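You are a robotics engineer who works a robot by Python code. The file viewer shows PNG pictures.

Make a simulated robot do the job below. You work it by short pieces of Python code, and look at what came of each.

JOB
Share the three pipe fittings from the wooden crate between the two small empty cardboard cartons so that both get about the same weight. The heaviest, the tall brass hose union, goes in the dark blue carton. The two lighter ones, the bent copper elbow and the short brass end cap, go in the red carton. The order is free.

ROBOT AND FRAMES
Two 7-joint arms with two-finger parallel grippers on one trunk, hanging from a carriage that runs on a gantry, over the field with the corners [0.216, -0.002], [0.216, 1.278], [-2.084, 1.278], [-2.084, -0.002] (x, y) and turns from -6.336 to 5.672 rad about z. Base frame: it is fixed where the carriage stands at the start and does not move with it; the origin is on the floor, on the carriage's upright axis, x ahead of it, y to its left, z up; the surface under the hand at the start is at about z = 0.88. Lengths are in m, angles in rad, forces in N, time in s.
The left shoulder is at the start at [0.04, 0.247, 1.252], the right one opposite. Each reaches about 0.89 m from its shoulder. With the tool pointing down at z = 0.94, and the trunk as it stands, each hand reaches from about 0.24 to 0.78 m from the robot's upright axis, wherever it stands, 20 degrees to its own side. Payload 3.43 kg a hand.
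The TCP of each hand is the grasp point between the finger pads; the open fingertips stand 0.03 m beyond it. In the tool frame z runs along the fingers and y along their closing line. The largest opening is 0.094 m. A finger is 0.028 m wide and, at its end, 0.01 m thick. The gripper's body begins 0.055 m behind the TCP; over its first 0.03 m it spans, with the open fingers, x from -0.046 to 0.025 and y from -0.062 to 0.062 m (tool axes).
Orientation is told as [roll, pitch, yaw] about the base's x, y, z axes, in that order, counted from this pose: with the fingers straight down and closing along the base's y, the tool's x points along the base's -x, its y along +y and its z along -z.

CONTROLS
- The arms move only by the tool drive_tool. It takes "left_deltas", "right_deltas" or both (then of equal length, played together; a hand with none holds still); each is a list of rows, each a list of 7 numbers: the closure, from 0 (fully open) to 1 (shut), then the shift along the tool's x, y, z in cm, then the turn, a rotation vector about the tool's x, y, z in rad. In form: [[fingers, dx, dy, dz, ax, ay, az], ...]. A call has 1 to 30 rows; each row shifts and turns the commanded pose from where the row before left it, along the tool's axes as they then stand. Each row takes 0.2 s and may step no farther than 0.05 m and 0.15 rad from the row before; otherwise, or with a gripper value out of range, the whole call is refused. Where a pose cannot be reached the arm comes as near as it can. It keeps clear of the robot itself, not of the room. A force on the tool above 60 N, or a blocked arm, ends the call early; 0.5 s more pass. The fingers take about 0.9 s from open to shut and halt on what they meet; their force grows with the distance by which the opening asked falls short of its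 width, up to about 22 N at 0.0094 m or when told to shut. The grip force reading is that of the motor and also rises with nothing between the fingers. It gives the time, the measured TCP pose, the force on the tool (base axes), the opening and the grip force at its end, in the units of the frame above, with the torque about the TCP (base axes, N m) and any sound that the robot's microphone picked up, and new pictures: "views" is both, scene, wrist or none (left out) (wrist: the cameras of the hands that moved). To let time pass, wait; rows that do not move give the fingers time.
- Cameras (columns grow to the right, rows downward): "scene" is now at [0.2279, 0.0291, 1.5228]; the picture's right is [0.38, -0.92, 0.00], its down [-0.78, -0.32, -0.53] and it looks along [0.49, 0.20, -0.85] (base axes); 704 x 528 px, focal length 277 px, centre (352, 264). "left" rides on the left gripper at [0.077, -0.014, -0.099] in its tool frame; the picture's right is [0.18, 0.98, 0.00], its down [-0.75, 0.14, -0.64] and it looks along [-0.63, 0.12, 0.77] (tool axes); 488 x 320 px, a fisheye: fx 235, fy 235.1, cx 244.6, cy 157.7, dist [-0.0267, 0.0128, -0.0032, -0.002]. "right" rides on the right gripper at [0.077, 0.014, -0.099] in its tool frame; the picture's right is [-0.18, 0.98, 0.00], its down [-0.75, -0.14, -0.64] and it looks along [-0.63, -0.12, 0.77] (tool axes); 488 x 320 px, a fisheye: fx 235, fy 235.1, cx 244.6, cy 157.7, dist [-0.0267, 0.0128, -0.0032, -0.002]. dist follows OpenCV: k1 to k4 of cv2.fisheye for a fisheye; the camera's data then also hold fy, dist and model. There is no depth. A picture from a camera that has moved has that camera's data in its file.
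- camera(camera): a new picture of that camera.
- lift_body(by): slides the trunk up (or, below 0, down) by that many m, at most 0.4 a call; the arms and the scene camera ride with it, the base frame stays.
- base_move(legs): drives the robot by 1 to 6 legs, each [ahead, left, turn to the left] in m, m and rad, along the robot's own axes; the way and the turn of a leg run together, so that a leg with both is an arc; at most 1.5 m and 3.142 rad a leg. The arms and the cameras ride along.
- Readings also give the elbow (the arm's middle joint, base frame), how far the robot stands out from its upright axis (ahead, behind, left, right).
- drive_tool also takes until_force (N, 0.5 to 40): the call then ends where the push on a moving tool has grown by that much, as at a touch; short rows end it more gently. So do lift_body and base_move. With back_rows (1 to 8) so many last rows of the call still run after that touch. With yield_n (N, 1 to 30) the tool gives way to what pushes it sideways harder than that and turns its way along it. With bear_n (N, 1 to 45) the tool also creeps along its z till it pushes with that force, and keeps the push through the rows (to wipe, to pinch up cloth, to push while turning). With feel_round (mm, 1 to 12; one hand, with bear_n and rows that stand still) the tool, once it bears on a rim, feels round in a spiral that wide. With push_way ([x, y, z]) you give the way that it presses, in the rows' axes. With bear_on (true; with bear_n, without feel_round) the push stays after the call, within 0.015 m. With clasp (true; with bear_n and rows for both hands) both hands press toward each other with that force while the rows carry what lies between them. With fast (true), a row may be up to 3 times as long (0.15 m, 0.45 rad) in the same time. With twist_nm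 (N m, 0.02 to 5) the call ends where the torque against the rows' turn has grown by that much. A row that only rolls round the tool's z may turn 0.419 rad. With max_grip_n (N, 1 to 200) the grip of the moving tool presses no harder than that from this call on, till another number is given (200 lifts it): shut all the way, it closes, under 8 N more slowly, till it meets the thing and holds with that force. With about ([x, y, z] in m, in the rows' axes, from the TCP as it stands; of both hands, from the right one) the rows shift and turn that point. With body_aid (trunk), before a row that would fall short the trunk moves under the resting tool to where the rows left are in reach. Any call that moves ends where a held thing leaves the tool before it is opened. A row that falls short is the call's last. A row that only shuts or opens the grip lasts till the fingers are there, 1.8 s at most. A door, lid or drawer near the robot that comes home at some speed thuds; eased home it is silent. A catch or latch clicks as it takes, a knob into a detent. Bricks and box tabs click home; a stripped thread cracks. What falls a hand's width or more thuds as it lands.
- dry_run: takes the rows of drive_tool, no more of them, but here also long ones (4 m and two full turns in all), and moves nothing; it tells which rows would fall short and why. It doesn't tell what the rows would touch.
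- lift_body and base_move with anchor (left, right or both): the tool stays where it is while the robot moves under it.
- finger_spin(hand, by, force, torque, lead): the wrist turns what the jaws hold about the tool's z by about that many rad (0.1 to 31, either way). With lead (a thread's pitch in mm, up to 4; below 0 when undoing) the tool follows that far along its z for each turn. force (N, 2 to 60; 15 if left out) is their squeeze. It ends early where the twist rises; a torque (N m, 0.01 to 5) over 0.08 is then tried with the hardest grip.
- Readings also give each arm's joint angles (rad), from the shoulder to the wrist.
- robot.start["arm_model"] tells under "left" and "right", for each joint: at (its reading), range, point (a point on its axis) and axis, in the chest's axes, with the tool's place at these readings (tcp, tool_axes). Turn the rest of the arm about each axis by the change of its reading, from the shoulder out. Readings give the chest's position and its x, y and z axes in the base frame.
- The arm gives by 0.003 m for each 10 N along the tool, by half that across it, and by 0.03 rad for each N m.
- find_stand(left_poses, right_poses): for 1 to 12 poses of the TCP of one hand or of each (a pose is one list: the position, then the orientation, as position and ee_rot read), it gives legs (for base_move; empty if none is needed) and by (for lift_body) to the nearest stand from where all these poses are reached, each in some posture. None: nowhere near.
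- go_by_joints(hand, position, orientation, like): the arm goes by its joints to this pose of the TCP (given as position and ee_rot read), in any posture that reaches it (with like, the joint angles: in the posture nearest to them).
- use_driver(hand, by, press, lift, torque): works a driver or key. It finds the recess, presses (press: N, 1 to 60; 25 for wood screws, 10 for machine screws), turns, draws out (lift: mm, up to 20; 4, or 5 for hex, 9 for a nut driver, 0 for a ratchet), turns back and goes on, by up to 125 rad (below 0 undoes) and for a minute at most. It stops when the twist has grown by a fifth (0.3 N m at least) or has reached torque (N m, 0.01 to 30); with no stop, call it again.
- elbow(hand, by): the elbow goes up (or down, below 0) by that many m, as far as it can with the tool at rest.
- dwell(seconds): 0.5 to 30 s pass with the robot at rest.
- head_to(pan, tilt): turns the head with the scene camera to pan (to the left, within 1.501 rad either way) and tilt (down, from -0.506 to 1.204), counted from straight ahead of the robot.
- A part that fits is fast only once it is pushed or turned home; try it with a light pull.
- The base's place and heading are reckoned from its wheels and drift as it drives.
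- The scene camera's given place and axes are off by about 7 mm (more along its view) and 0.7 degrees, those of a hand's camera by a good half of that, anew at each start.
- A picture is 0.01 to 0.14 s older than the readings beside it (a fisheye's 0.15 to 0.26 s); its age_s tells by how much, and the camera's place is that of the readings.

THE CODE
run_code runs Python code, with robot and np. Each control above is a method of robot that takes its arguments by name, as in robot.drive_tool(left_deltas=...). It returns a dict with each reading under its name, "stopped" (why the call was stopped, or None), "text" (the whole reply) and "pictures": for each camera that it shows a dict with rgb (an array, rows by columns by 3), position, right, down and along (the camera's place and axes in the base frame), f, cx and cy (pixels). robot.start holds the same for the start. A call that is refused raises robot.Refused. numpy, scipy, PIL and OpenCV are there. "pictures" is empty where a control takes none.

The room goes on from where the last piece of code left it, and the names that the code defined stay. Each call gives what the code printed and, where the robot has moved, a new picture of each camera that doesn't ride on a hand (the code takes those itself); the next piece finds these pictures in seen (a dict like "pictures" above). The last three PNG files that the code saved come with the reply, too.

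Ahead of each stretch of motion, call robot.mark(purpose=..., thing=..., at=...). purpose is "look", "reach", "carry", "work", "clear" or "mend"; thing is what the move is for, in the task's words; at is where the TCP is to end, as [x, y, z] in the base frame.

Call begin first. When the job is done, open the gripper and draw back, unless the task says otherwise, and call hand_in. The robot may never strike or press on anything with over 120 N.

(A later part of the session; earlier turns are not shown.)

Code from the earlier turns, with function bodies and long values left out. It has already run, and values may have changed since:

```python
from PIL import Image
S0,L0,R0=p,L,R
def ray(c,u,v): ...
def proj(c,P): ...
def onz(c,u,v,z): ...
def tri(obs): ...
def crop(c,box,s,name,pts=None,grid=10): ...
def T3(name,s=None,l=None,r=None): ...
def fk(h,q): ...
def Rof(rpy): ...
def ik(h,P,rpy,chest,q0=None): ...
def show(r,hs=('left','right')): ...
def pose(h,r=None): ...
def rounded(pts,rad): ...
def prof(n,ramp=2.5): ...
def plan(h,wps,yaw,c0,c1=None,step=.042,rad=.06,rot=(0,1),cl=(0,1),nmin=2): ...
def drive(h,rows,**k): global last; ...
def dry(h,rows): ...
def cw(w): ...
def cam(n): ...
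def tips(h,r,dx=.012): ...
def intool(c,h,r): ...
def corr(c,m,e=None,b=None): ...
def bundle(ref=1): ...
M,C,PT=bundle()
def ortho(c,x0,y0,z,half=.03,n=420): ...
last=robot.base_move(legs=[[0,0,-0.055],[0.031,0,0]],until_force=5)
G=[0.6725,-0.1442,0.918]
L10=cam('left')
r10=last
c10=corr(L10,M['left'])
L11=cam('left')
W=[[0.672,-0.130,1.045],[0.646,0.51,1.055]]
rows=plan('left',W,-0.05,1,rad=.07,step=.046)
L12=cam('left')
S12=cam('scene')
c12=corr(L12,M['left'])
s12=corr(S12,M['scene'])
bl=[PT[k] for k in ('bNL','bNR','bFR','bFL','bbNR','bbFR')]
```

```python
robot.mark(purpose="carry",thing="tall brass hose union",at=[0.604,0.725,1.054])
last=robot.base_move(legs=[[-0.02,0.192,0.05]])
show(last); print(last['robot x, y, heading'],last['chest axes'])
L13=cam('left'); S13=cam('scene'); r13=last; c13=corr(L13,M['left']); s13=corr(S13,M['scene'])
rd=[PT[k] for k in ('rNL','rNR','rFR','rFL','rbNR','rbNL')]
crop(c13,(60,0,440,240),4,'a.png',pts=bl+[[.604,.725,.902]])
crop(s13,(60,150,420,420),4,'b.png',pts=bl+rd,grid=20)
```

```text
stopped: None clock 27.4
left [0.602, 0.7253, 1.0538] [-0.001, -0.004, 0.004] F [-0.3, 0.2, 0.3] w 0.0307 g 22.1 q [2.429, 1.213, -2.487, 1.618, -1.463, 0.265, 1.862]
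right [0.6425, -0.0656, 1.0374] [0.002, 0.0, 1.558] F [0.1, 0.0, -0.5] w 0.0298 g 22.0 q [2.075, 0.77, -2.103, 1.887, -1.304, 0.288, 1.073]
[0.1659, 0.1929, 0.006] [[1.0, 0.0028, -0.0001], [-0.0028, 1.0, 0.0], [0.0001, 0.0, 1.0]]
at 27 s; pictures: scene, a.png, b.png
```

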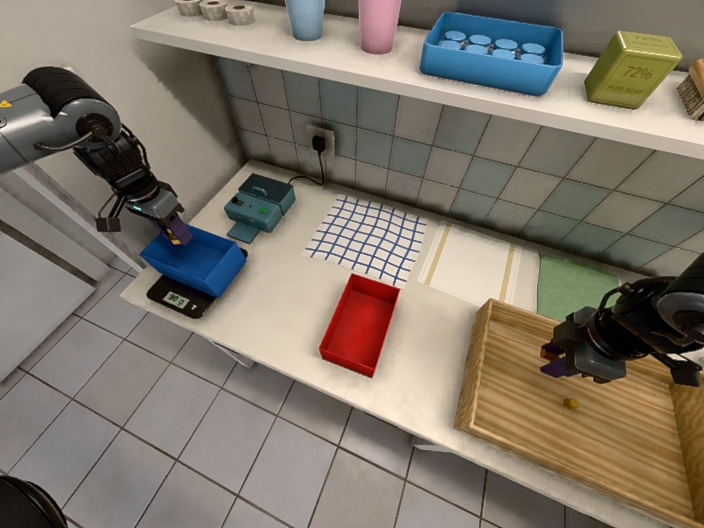

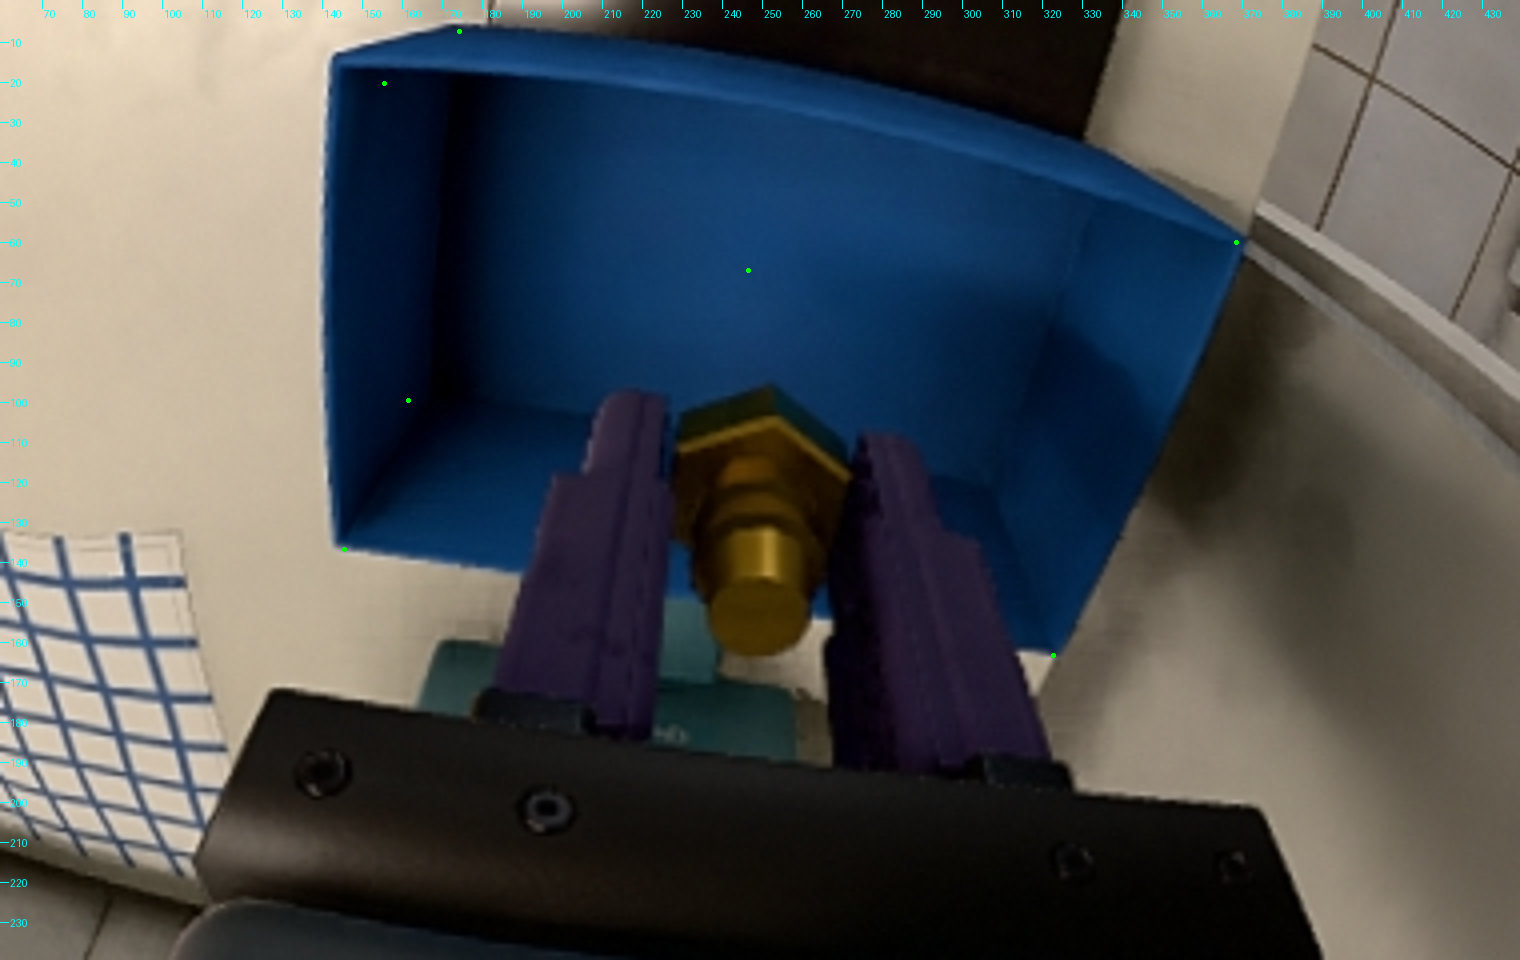

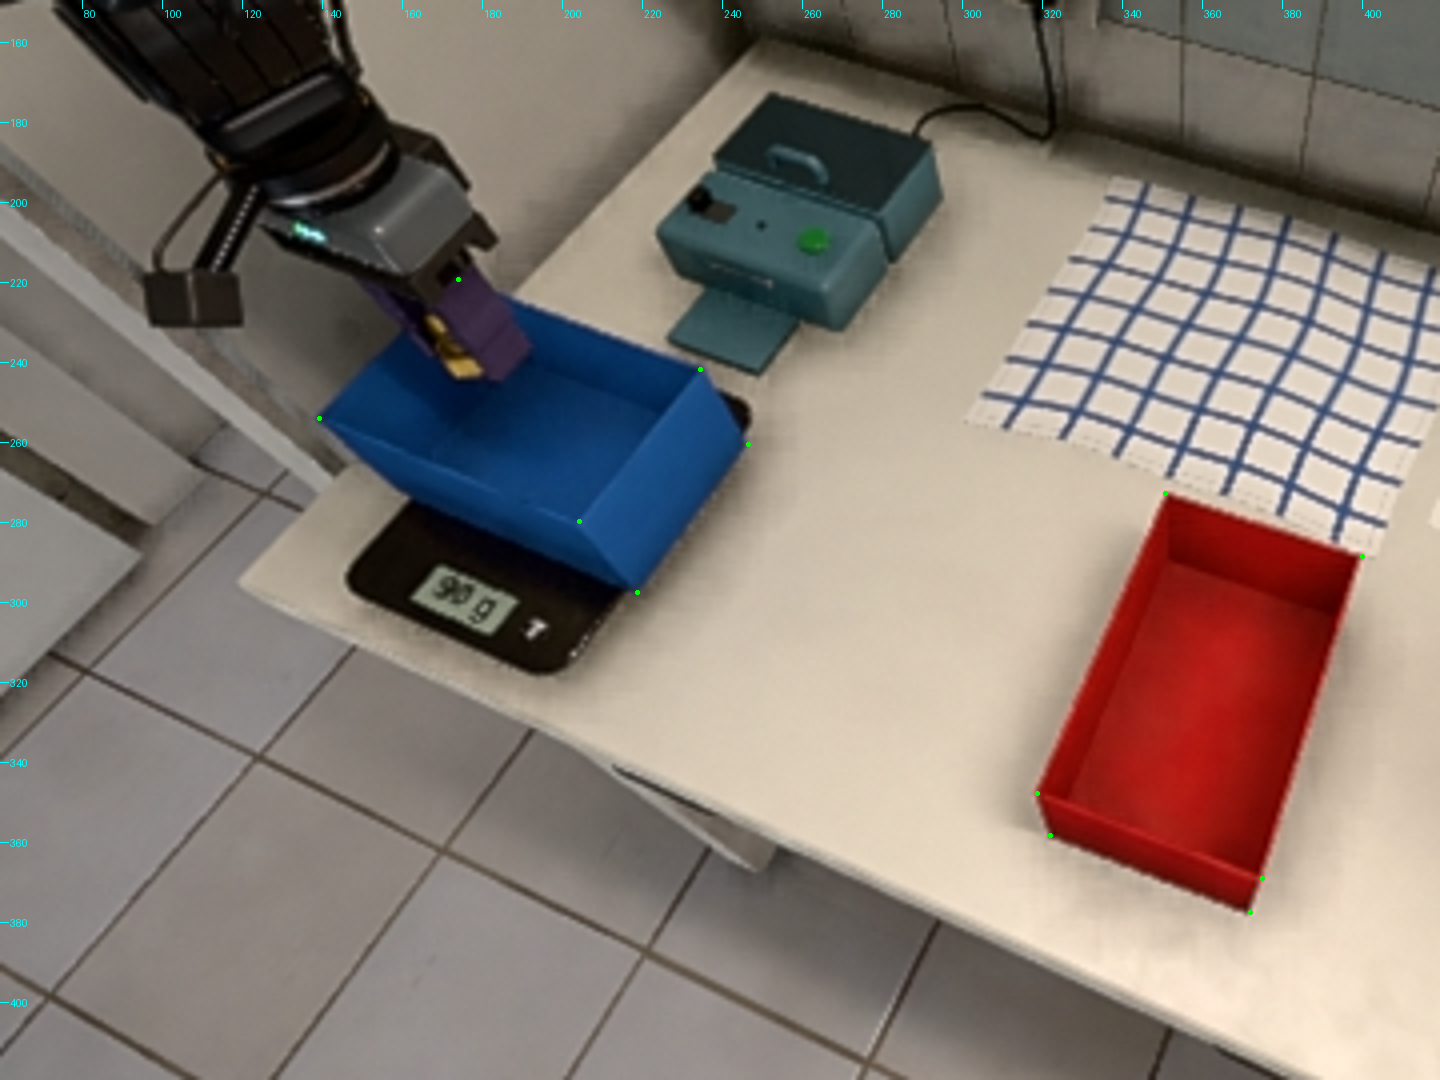

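```python
robot.mark(purpose="carry",thing="tall brass hose union",at=[0.601,0.725,0.934])
drive('left',plan('left',[[0.601,0.725,0.949]],0.0,1,step=.032))
drive('left',[[1,0,0,.4,0,0,0]]*6,until_force=2.5)
L14=cam('left'); S14=cam('scene')
crop(L14,(60,0,440,240),3,'a.png',grid=20)
crop(S14,(110,190,290,330),6,'b.png',grid=20)
```

```text
stopped: None clock 29.1
left [0.601, 0.7265, 0.9474] [-0.001, -0.004, 0.006] F [0.5, -0.6, 0.6] w 0.0307 g 21.7 q [2.03, 1.265, -2.297, 1.59, -1.278, 0.129, 1.868]
stopped: stopped in row 6 (left hand): the force on the tool changed by as much as was asked; the commanded pose now lies on the row's line, as far along as the tool got clock 30.7
left [0.6014, 0.7261, 0.9331] [-0.003, -0.004, 0.004] F [-0.1, 0.1, 0.6] w 0.0307 g 21.9 q [1.958, 1.271, -2.246, 1.583, -1.262, 0.11, 1.864]
at 31 s; pictures: scene, a.png, b.png
```

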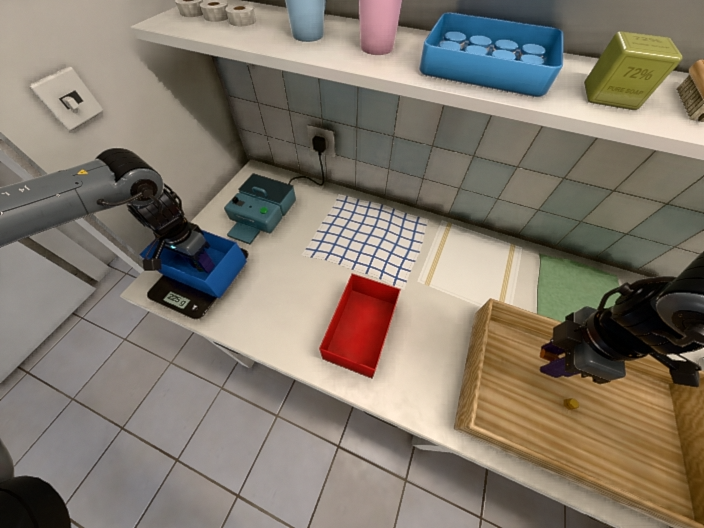

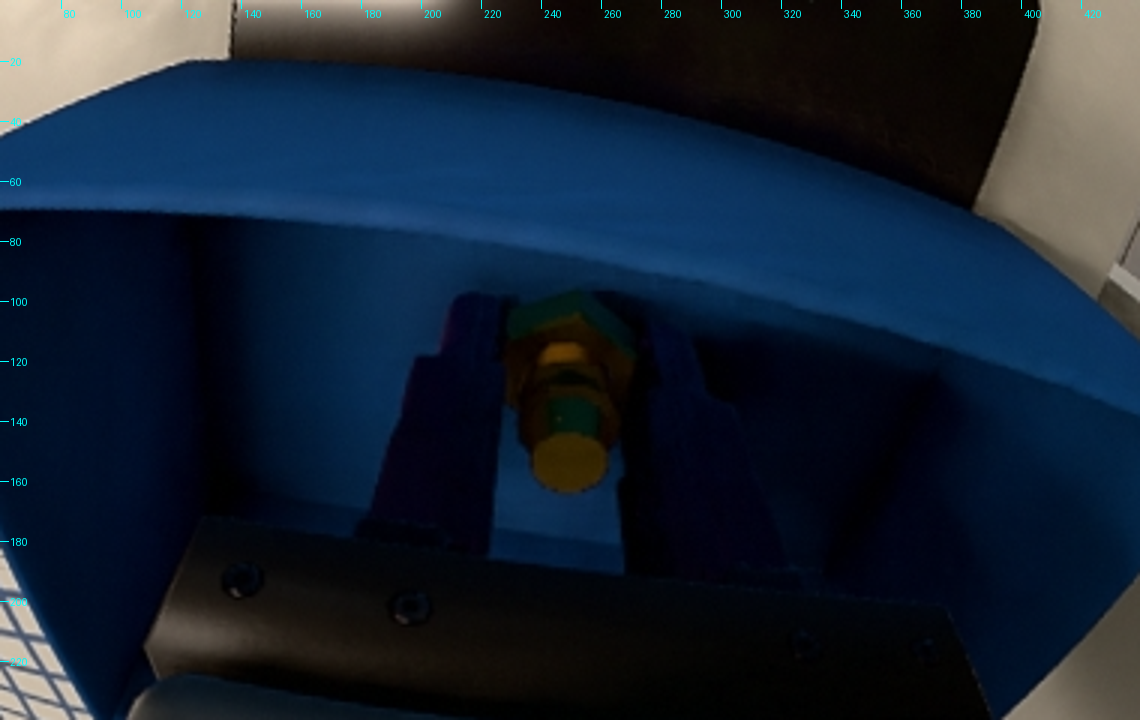

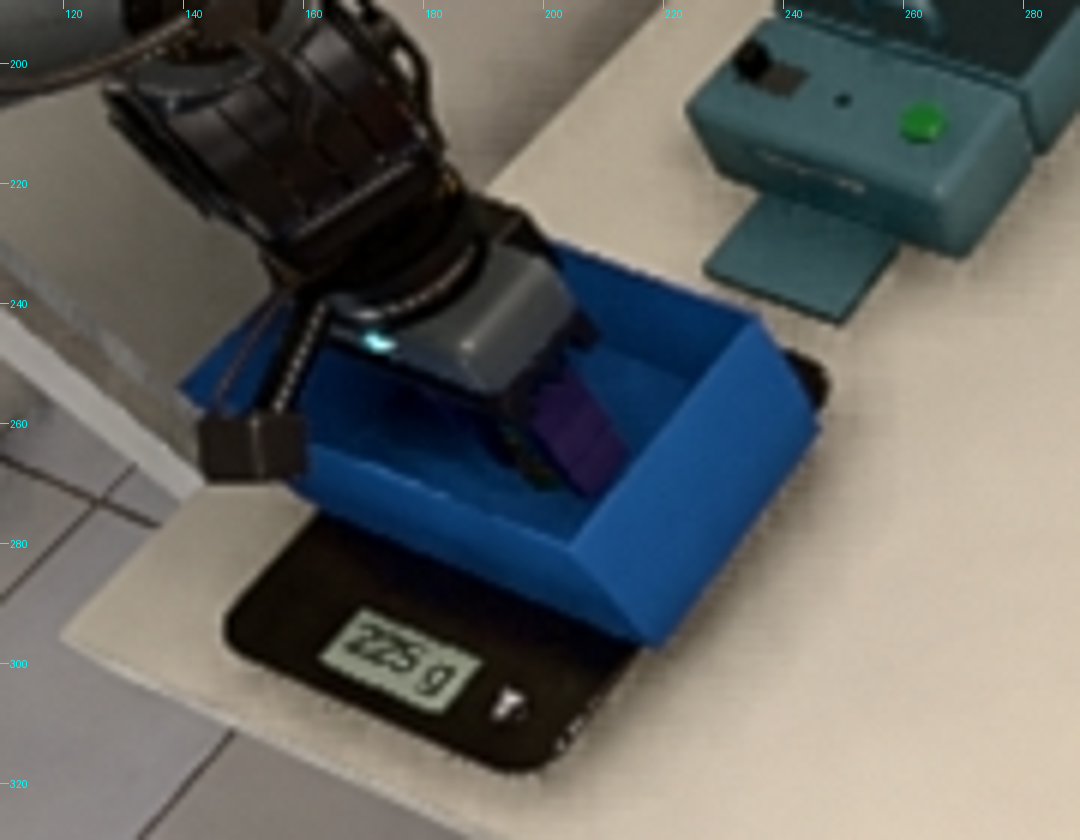

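```python
for W in ([[0.601,0.725,1.04],[0.57,0.63,1.10]],[[0.601,0.725,1.04],[0.57,0.63,1.075]],[[0.601,0.725,1.055]]):
    rows=[[cw(.056),0,0,0,0,0,0]]+plan('left',W,0.0,cw(.056),0,cl=(.55,1),step=.036,rad=.035)
    if 'every row' in dry('left',rows)['text']: break
robot.mark(purpose="clear",thing="tall brass hose union",at=W[-1])
drive('left',rows)
S15=cam('scene'); L15=cam('left')
crop(S15,(110,190,290,330),6,'b.png',grid=20)
crop(L15,(0,0,488,320),2,'a.png',grid=20)
WE=[[0.636,0.283,1.04],[0.636,0.283,0.93]]
dry('right',plan('right',WE,np.pi/2+.03,1,rad=.04)); print(plan.Ps)
```

```text
10 rows; dry: every row is in reach
stopped: None clock 33.9
left [0.5716, 0.6275, 1.0998] [0.005, -0.001, -0.005] F [0.2, 0.0, 0.5] w 0.0914 g 0.2 q [2.642, 1.134, -2.553, 1.963, -1.464, 0.363, 2.204]
13 rows; dry: every row is in reach
[[ 0.6424 -0.0572  1.038 ]
 [ 0.642  -0.0321  1.0381]
 [ 0.6412  0.0097  1.0384]
 [ 0.6404  0.0515  1.0386]
 [ 0.6396  0.0933  1.0389]
 [ 0.6388  0.1352  1.0391]
 [ 0.638   0.177   1.0394]
 [ 0.6372  0.2188  1.0396]
 [ 0.6364  0.2604  1.0373]
 [ 0.636   0.2828  1.0053]
 [ 0.636   0.283   0.9635]
 [ 0.636   0.283   0.9384]
 [ 0.636   0.283   0.93  ]]
at 34 s; pictures: scene, b.png, a.png
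```

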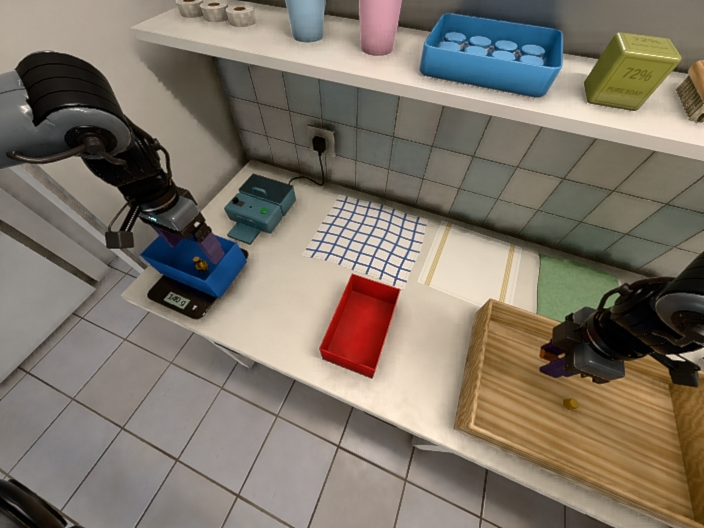

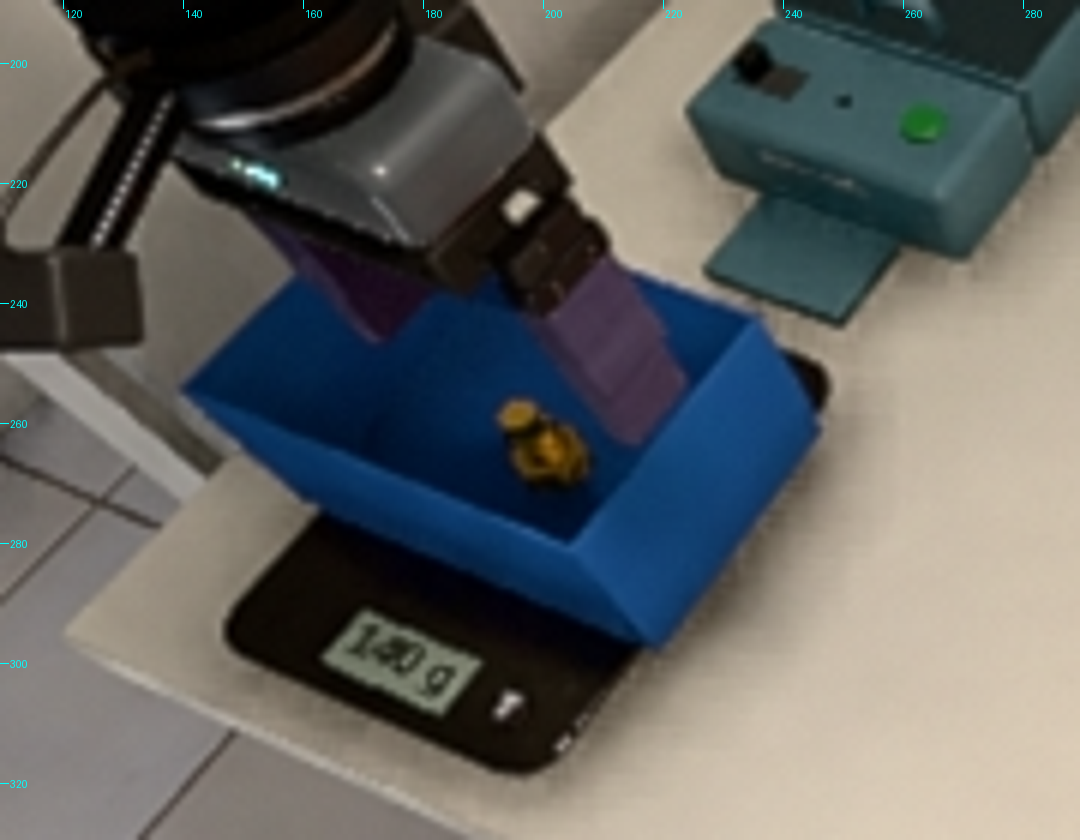

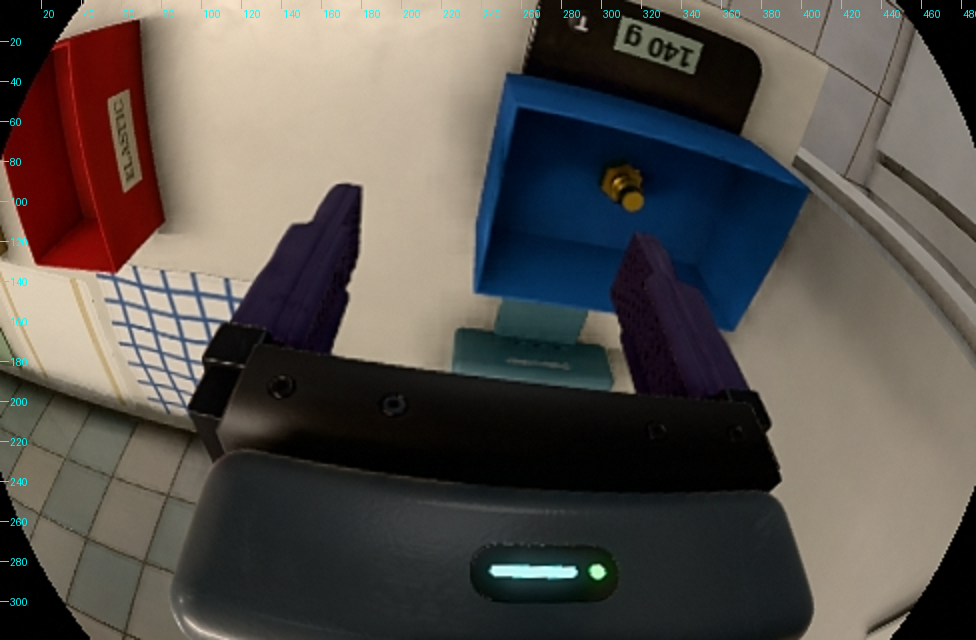

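```python
WE=[[0.635,0.281,1.04],[0.635,0.281,1.0]]
robot.mark(purpose="carry",thing="bent copper elbow",at=[0.635,0.281,0.915])
drive('right',plan('right',WE,np.pi/2+.03,1,rad=.04))
R16=cam('right'); r16=last; c16=corr(R16,M['right'])
crop(c16,(60,0,440,240),4,'a.png',pts=rd+[[.635,.281,.884]],grid=20)
```

```text
stopped: None clock 36.7
right [0.6354, 0.2809, 0.9965] [-0.005, 0.0, 1.602] F [0.3, -0.6, -0.7] w 0.0298 g 22.0 q [1.878, -0.131, -1.963, 1.384, -1.194, 0.377, 1.499]
at 37 s; pictures: scene, a.png
```

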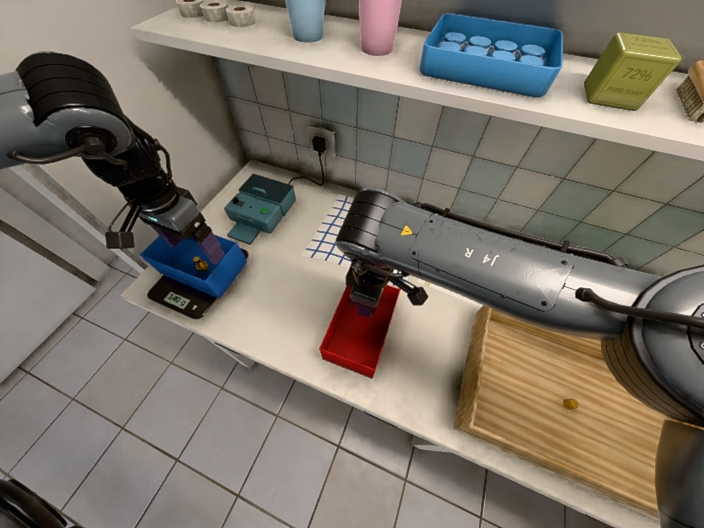

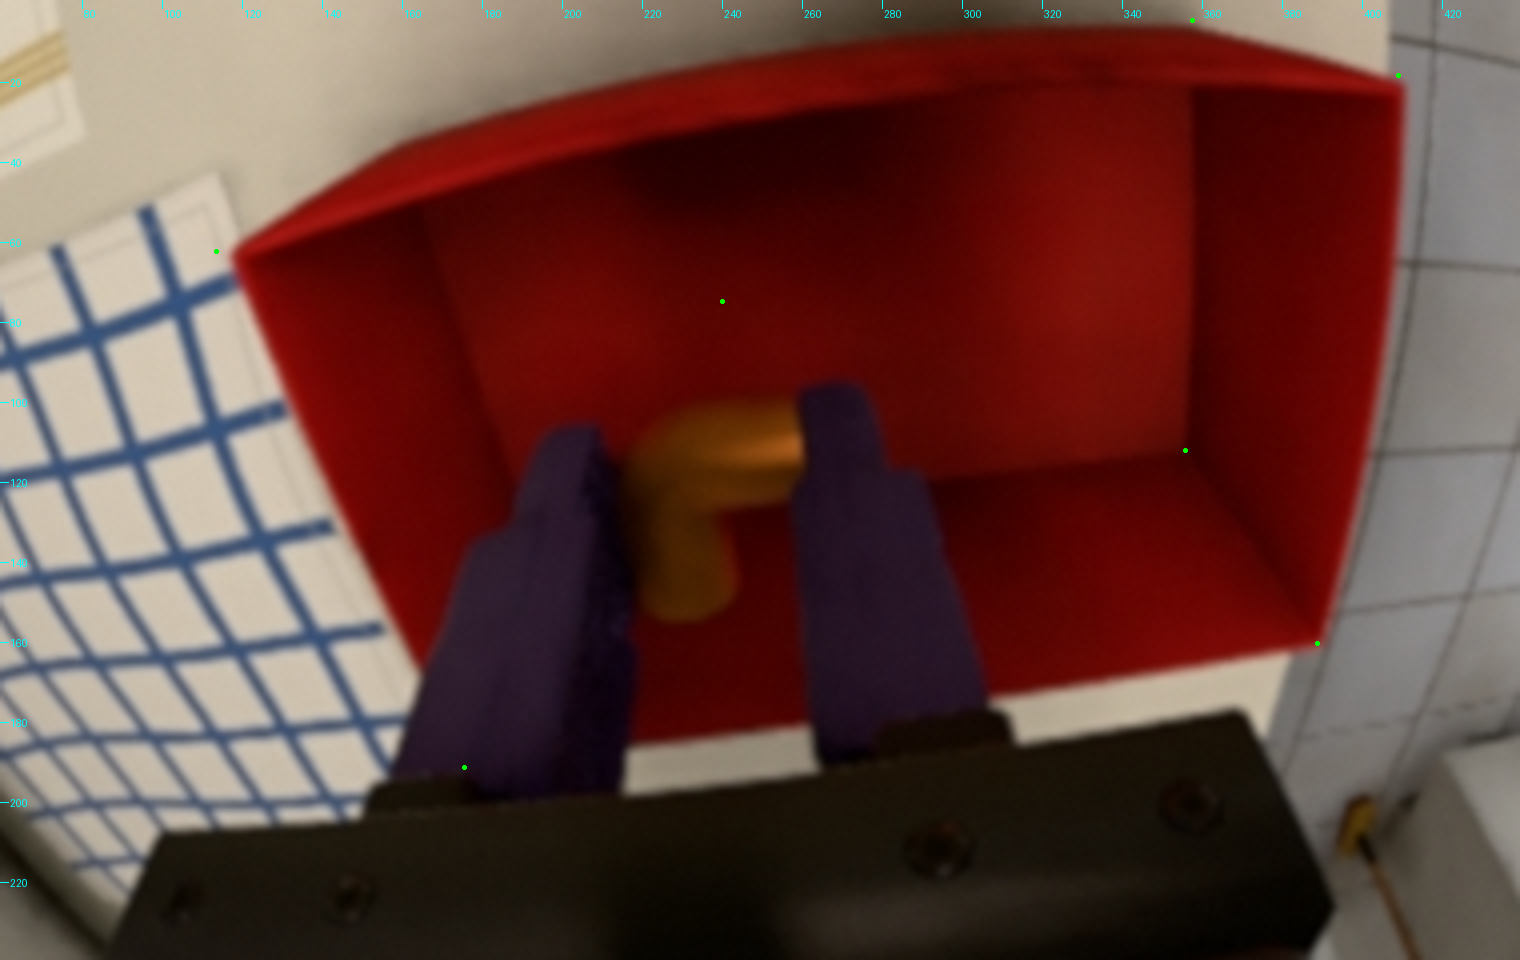

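```python
drive('right',plan('right',[[0.634,0.282,0.908]],np.pi/2+.03,1,step=.02),until_force=2.5)
R17=cam('right'); S17=cam('scene')
crop(R17,(60,0,440,240),3,'a.png',grid=20)
s17=corr(S17,M['scene'])
crop(s17,(540,380,600,430),12,'b.png',pts=[[.626,-.1722,.9045]])
```

```text
stopped: stopped in row 7 (right hand): the force on the tool changed by as much as was asked; the commanded pose now lies on the row's line, as far along as the tool got clock 40.9
right [0.632, 0.2824, 0.9145] [0.004, -0.001, 1.603] F [0.3, 0.0, -0.2] w 0.0298 g 22.2 q [1.738, -0.175, -2.061, 1.319, -1.103, 0.288, 1.492]
at 41 s; pictures: scene, a.png, b.png
```

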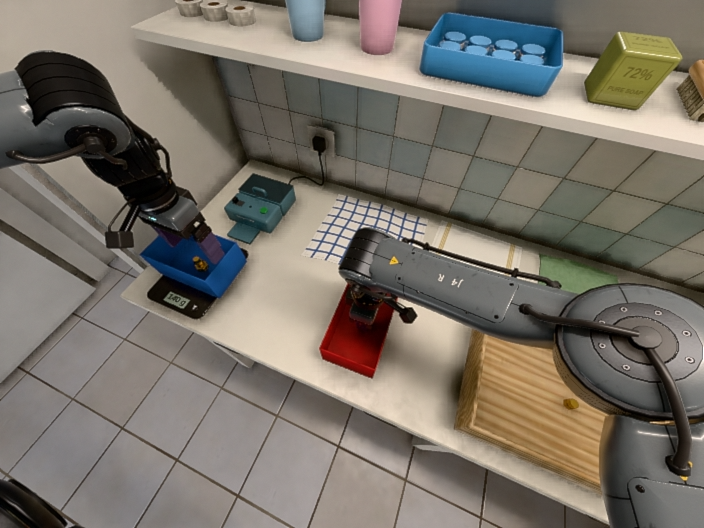

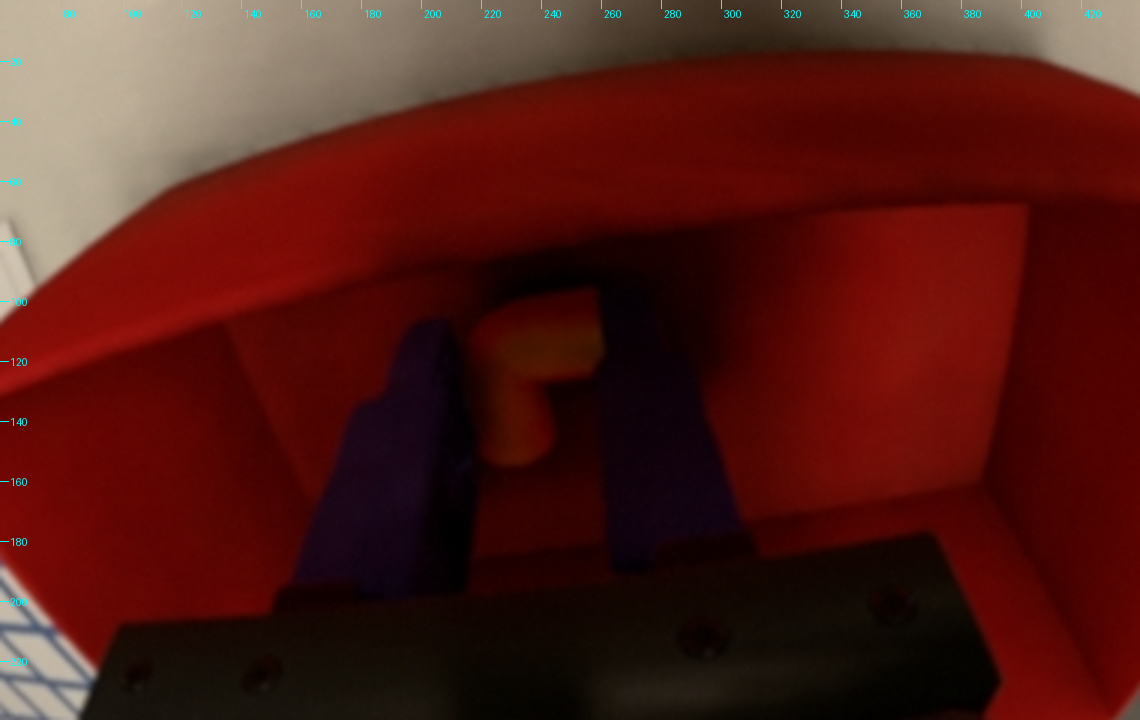

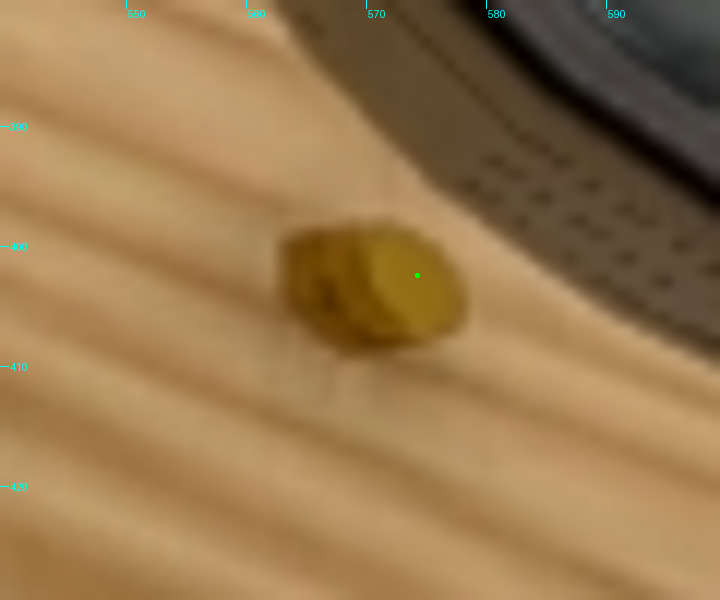

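```python
W=[[0.632,0.2824,1.04],[0.625,-0.171,1.04],[0.625,-0.171,0.955]]
rows=plan('right',W,1.05,cw(.05),rad=.055,rot=(.2,.85))
if 'every row' in dry('right',rows)['text']:
    robot.mark(purpose="clear",thing="bent copper elbow",at=last['right_position'])
    drive('right',[[cw(.05),0,0,0,0,0,0]])
    robot.mark(purpose="reach",thing="short brass end cap",at=W[-1])
    drive('right',plan('right',W,1.05,cw(.05),rad=.055,rot=(.2,.85)))
    R18=cam('right'); r18=last; c18=corr(R18,M['right']); S18=cam('scene')
    crop(c18,(140,20,360,200),5,'a.png',pts=tips('right',r18,.013)+[[.625,-.171,.9045]])
    Image.fromarray(np.hstack([ortho(c18,.625,-.171,z) for z in (.888,.896,.9045)])).save('b.png')
```

```text
18 rows; dry: every row is in reach
stopped: None clock 42.1
right [0.632, 0.2824, 0.9146] [0.004, -0.001, 1.603] F [-0.9, -0.5, 0.1] w 0.0498 g 0.1 q [1.738, -0.175, -2.061, 1.321, -1.103, 0.288, 1.492]
stopped: None clock 46.2
right [0.6243, -0.1717, 0.9564] [0.001, 0.003, 1.05] F [-0.1, 0.5, 0.2] w 0.0498 g 0.1 q [2.021, 0.99, -2.286, 1.861, -1.189, 0.138, 1.333]
at 46 s; pictures: scene, a.png, b.png
```

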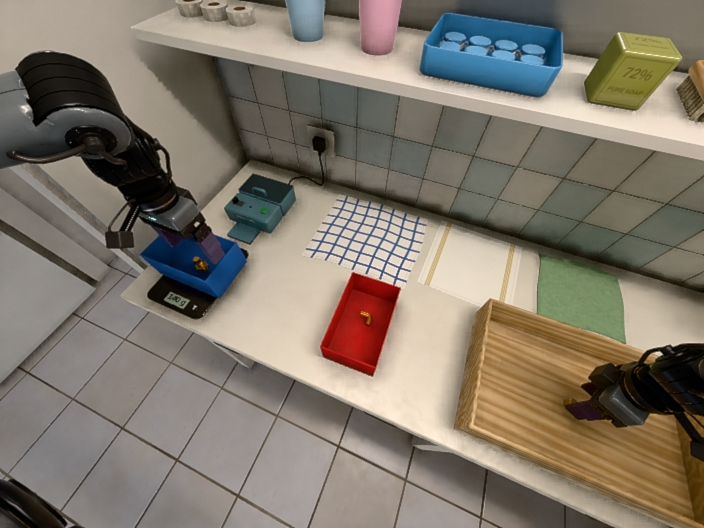

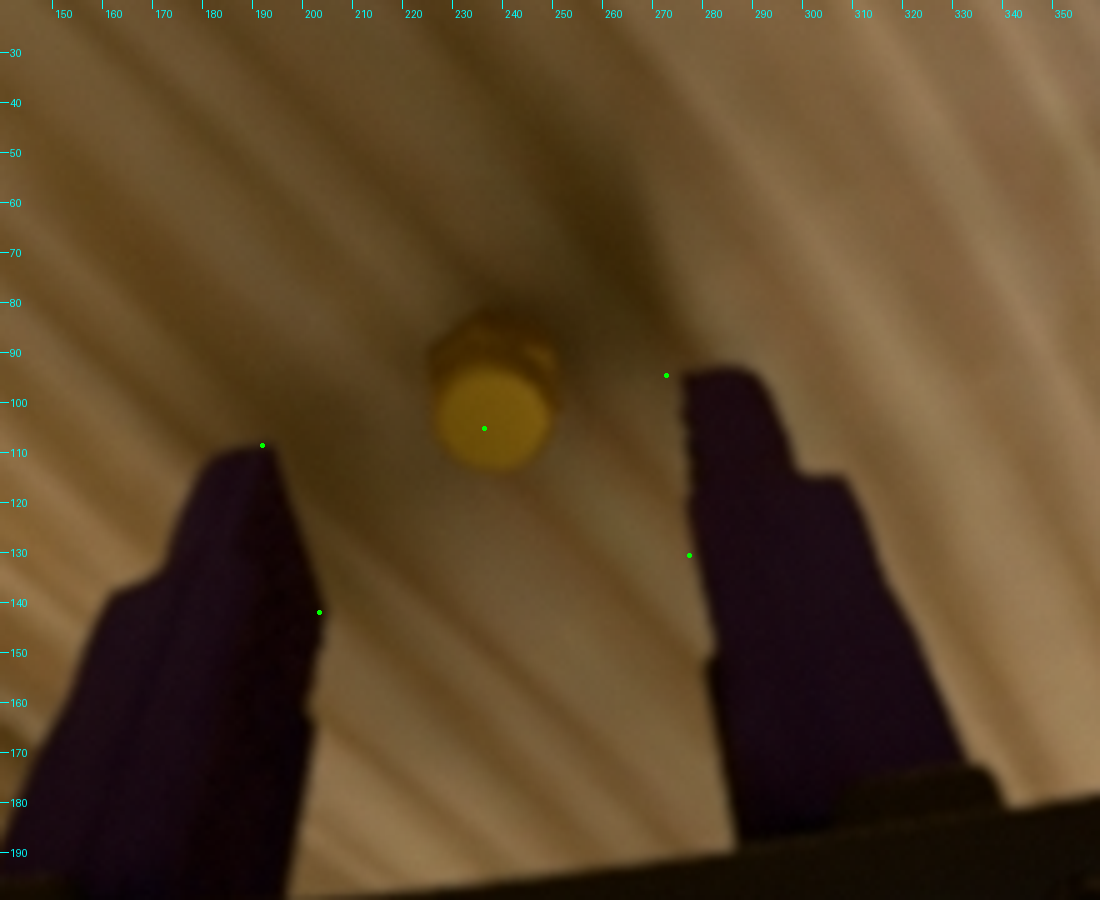

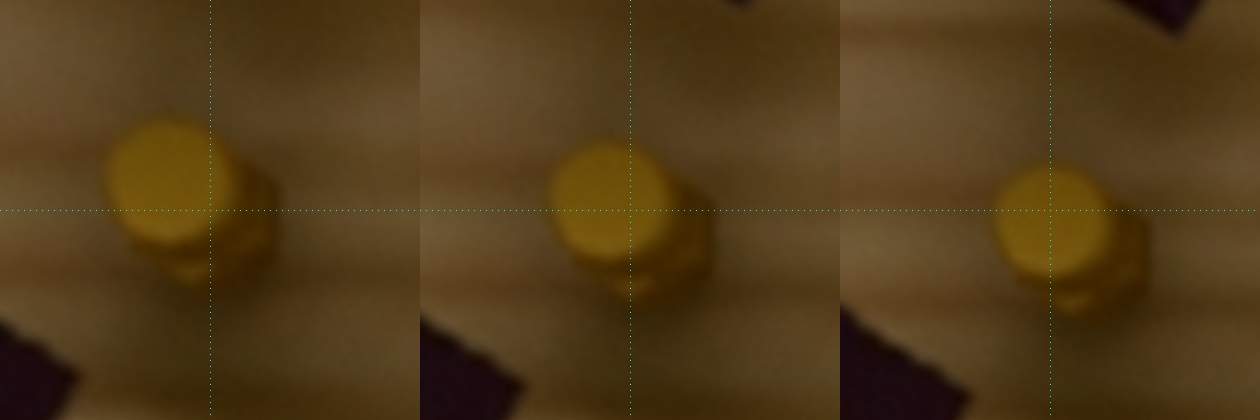

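```python
G=[0.6243,-0.1716,0.920]
robot.mark(purpose="reach",thing="short brass end cap",at=G)
drive('right',plan('right',[G],1.05,cw(.05),step=.015),until_force=4)
R19=cam('right'); c19=corr(R19,M['right'])
u,v=proj(c19,[.624,-.1715,.9045]); col=R19['rgb'][int(v)-3:int(v)+4,int(u)-3:int(u)+4].reshape(-1,3).mean(0); print(u,v,col)
if last['right_position'][2]<0.923 and col[2]<0.2*col[0]:
    drive('right',[[1,0,0,0,0,0,0]])
R20=cam('right'); S20=cam('scene'); s20=corr(S20,M['scene'])
crop(R20,(140,20,360,200),4,'a.png')
crop(s20,(300,260,420,390),8,'b.png',pts=rd+[[.575,.28,.884]])
```

```text
stopped: None clock 48.1
right [0.6238, -0.1701, 0.9197] [0.001, 0.003, 1.05] F [0.8, 0.7, -0.9] w 0.0498 g 0.0 q [1.89, 0.993, -2.227, 1.826, -1.157, 0.072, 1.312]
235.96983779849108 130.54133102927472 [86.0612 61.5918  2.3673]
stopped: None clock 49.1
right [0.6238, -0.1701, 0.9197] [0.001, 0.003, 1.05] F [0.5, -0.3, -0.2] w 0.0206 g 22.1 q [1.89, 0.993, -2.227, 1.826, -1.157, 0.072, 1.312]
at 49 s; pictures: scene, a.png, b.png
```

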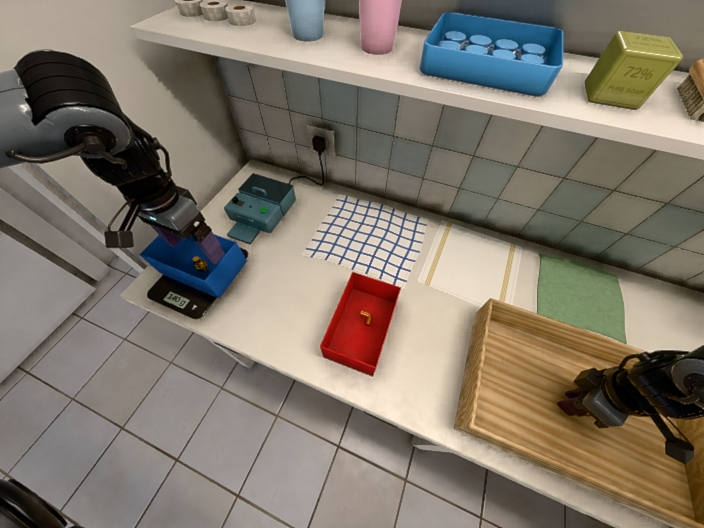

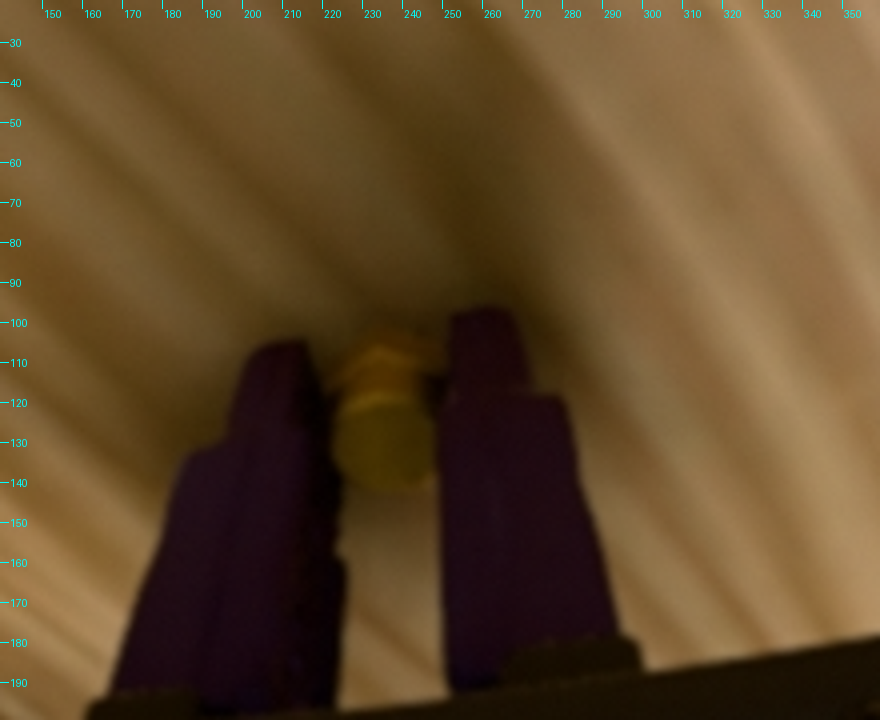

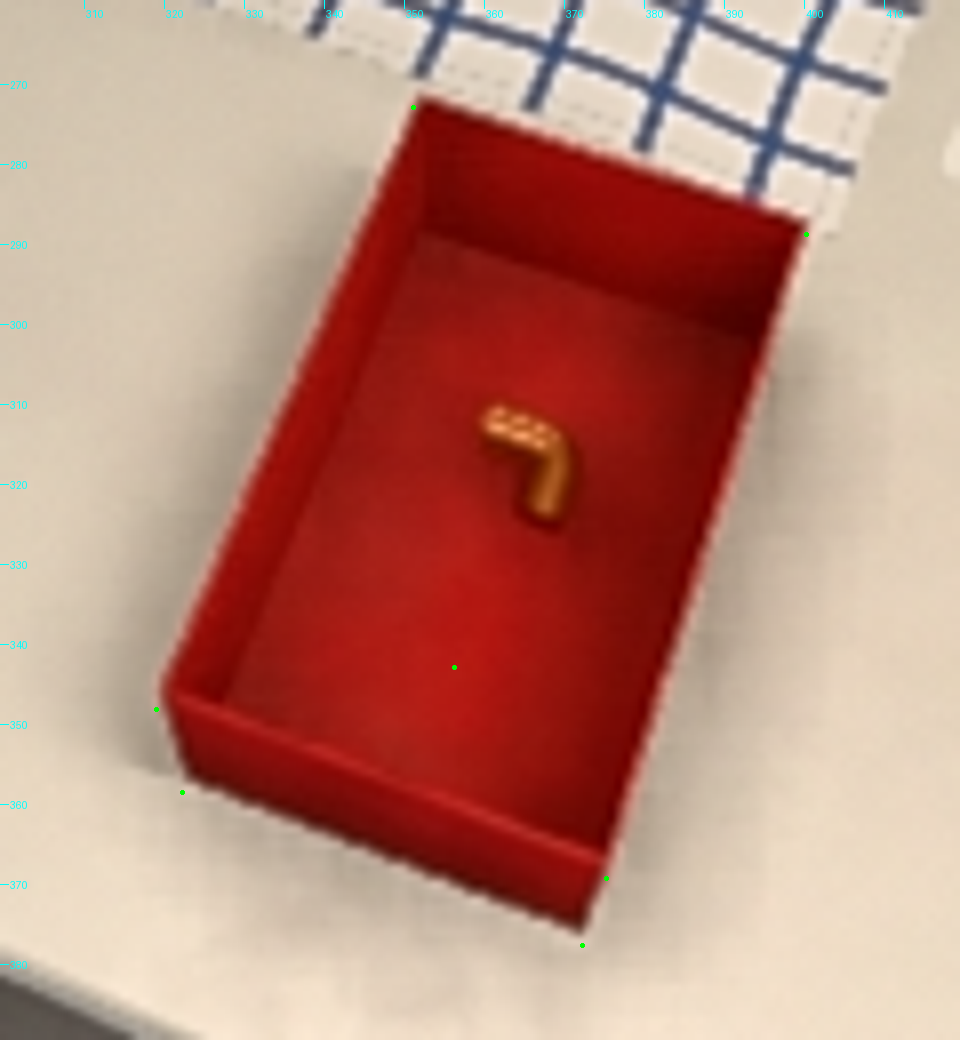

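```python
W=[[0.624,-0.165,1.045],[0.579,0.279,1.045],[0.579,0.279,0.937]]
rows=plan('right',W,np.pi/2+.03,1,rad=.05,rot=(.12,.75))
if 'every row' in dry('right',rows)['text']:
    robot.mark(purpose="carry",thing="short brass end cap",at=[0.579,0.279,0.916])
    drive('right',rows)
    if last['stopped'] is None and last['right_width']>0.015:
        drive('right',plan('right',[[0.579,0.279,0.911]],np.pi/2+.03,1,step=.005),until_force=2.5)
R21=cam('right'); crop(R21,(60,0,440,240),3,'a.png',grid=20)
```

```text
18 rows; dry: every row is in reach
stopped: None clock 53.1
right [0.5798, 0.2794, 0.9389] [-0.003, 0.0, 1.6] F [-0.5, -0.1, 0.5] w 0.0206 g 21.9 q [1.801, -0.12, -1.991, 1.564, -1.122, 0.229, 1.66]
stopped: stopped in row 8 (right hand): the force on the tool changed by as much as was asked; the commanded pose now lies on the row's line, as far along as the tool got clock 55.2
right [0.579, 0.2767, 0.9158] [-0.003, 0.0, 1.6] F [0.5, 0.5, 0.8] w 0.0206 g 21.0 q [1.758, -0.124, -2.018, 1.553, -1.103, 0.19, 1.653]
at 55 s; pictures: scene, a.png
```

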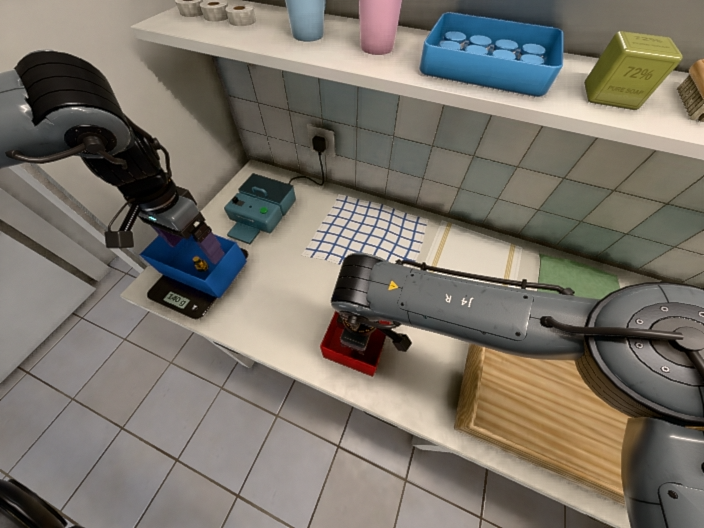

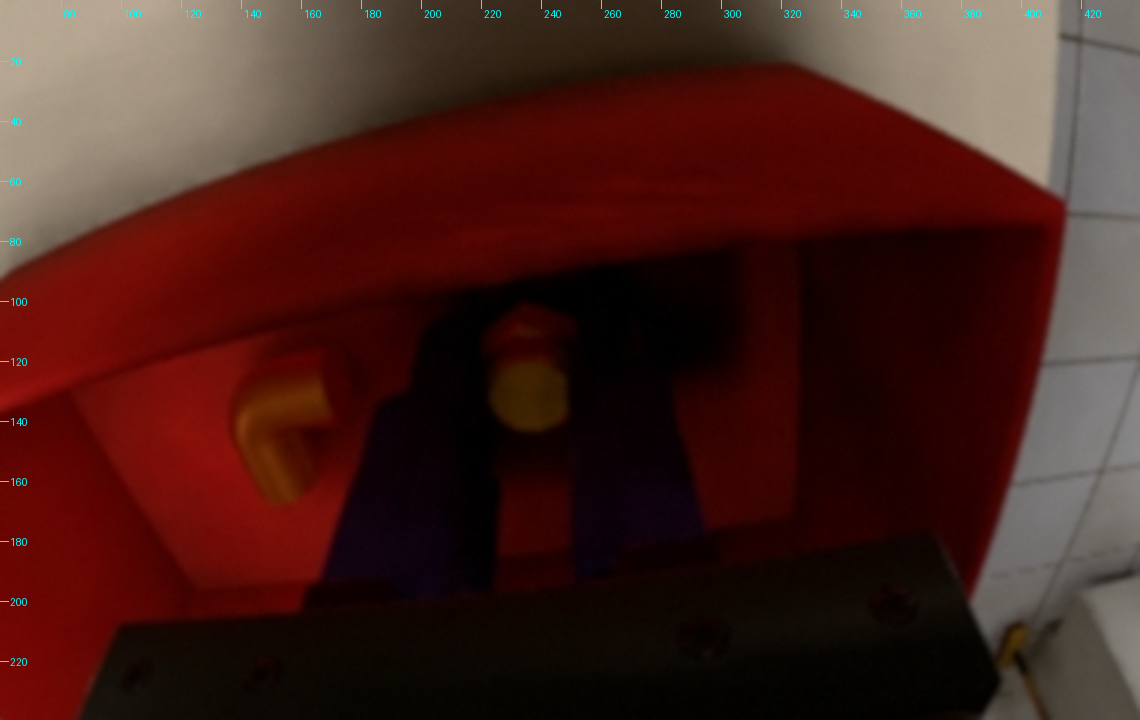

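```python
W=[[0.579,0.277,1.05],[0.56,0.10,1.11]]
rows=[[cw(.038),0,0,0,0,0,0]]+plan('right',W,np.pi/2+.03,cw(.038),0,cl=(.4,.9),step=.038,rad=.05)
if 'every row' in dry('right',rows)['text']:
    robot.mark(purpose="clear",thing="short brass end cap",at=W[-1])
    drive('right',rows)
show(last)
S22=cam('scene'); s22=corr(S22,M['scene'])
crop(s22,(110,190,420,390),5,'b.png',pts=rd+bl,grid=20)
crop(cam('right'),(0,0,488,320),2,'a.png',grid=40)
crop(cam('left'),(0,0,488,320),2,'c.png',grid=40)
```

```text
12 rows; dry: every row is in reach
stopped: None clock 58.4
right [0.5586, 0.101, 1.108] [0.007, -0.002, 1.6] F [-0.3, 1.5, 0.0] w 0.094 g 0.1 q [2.208, 0.452, -1.904, 2.087, -1.246, 0.48, 1.592]
stopped: None clock 58.4
left [0.5716, 0.6274, 1.0994] [0.005, -0.001, -0.005] F [0.5, 0.6, 1.7] w 0.0914 g 0.1 q [2.644, 1.134, -2.552, 1.963, -1.466, 0.365, 2.203]
right [0.5586, 0.101, 1.108] [0.007, -0.002, 1.6] F [-0.3, 1.5, 0.0] w 0.094 g 0.1 q [2.208, 0.452, -1.904, 2.087, -1.246, 0.48, 1.592]
at 58 s; pictures: scene, b.png, a.png, c.png
```

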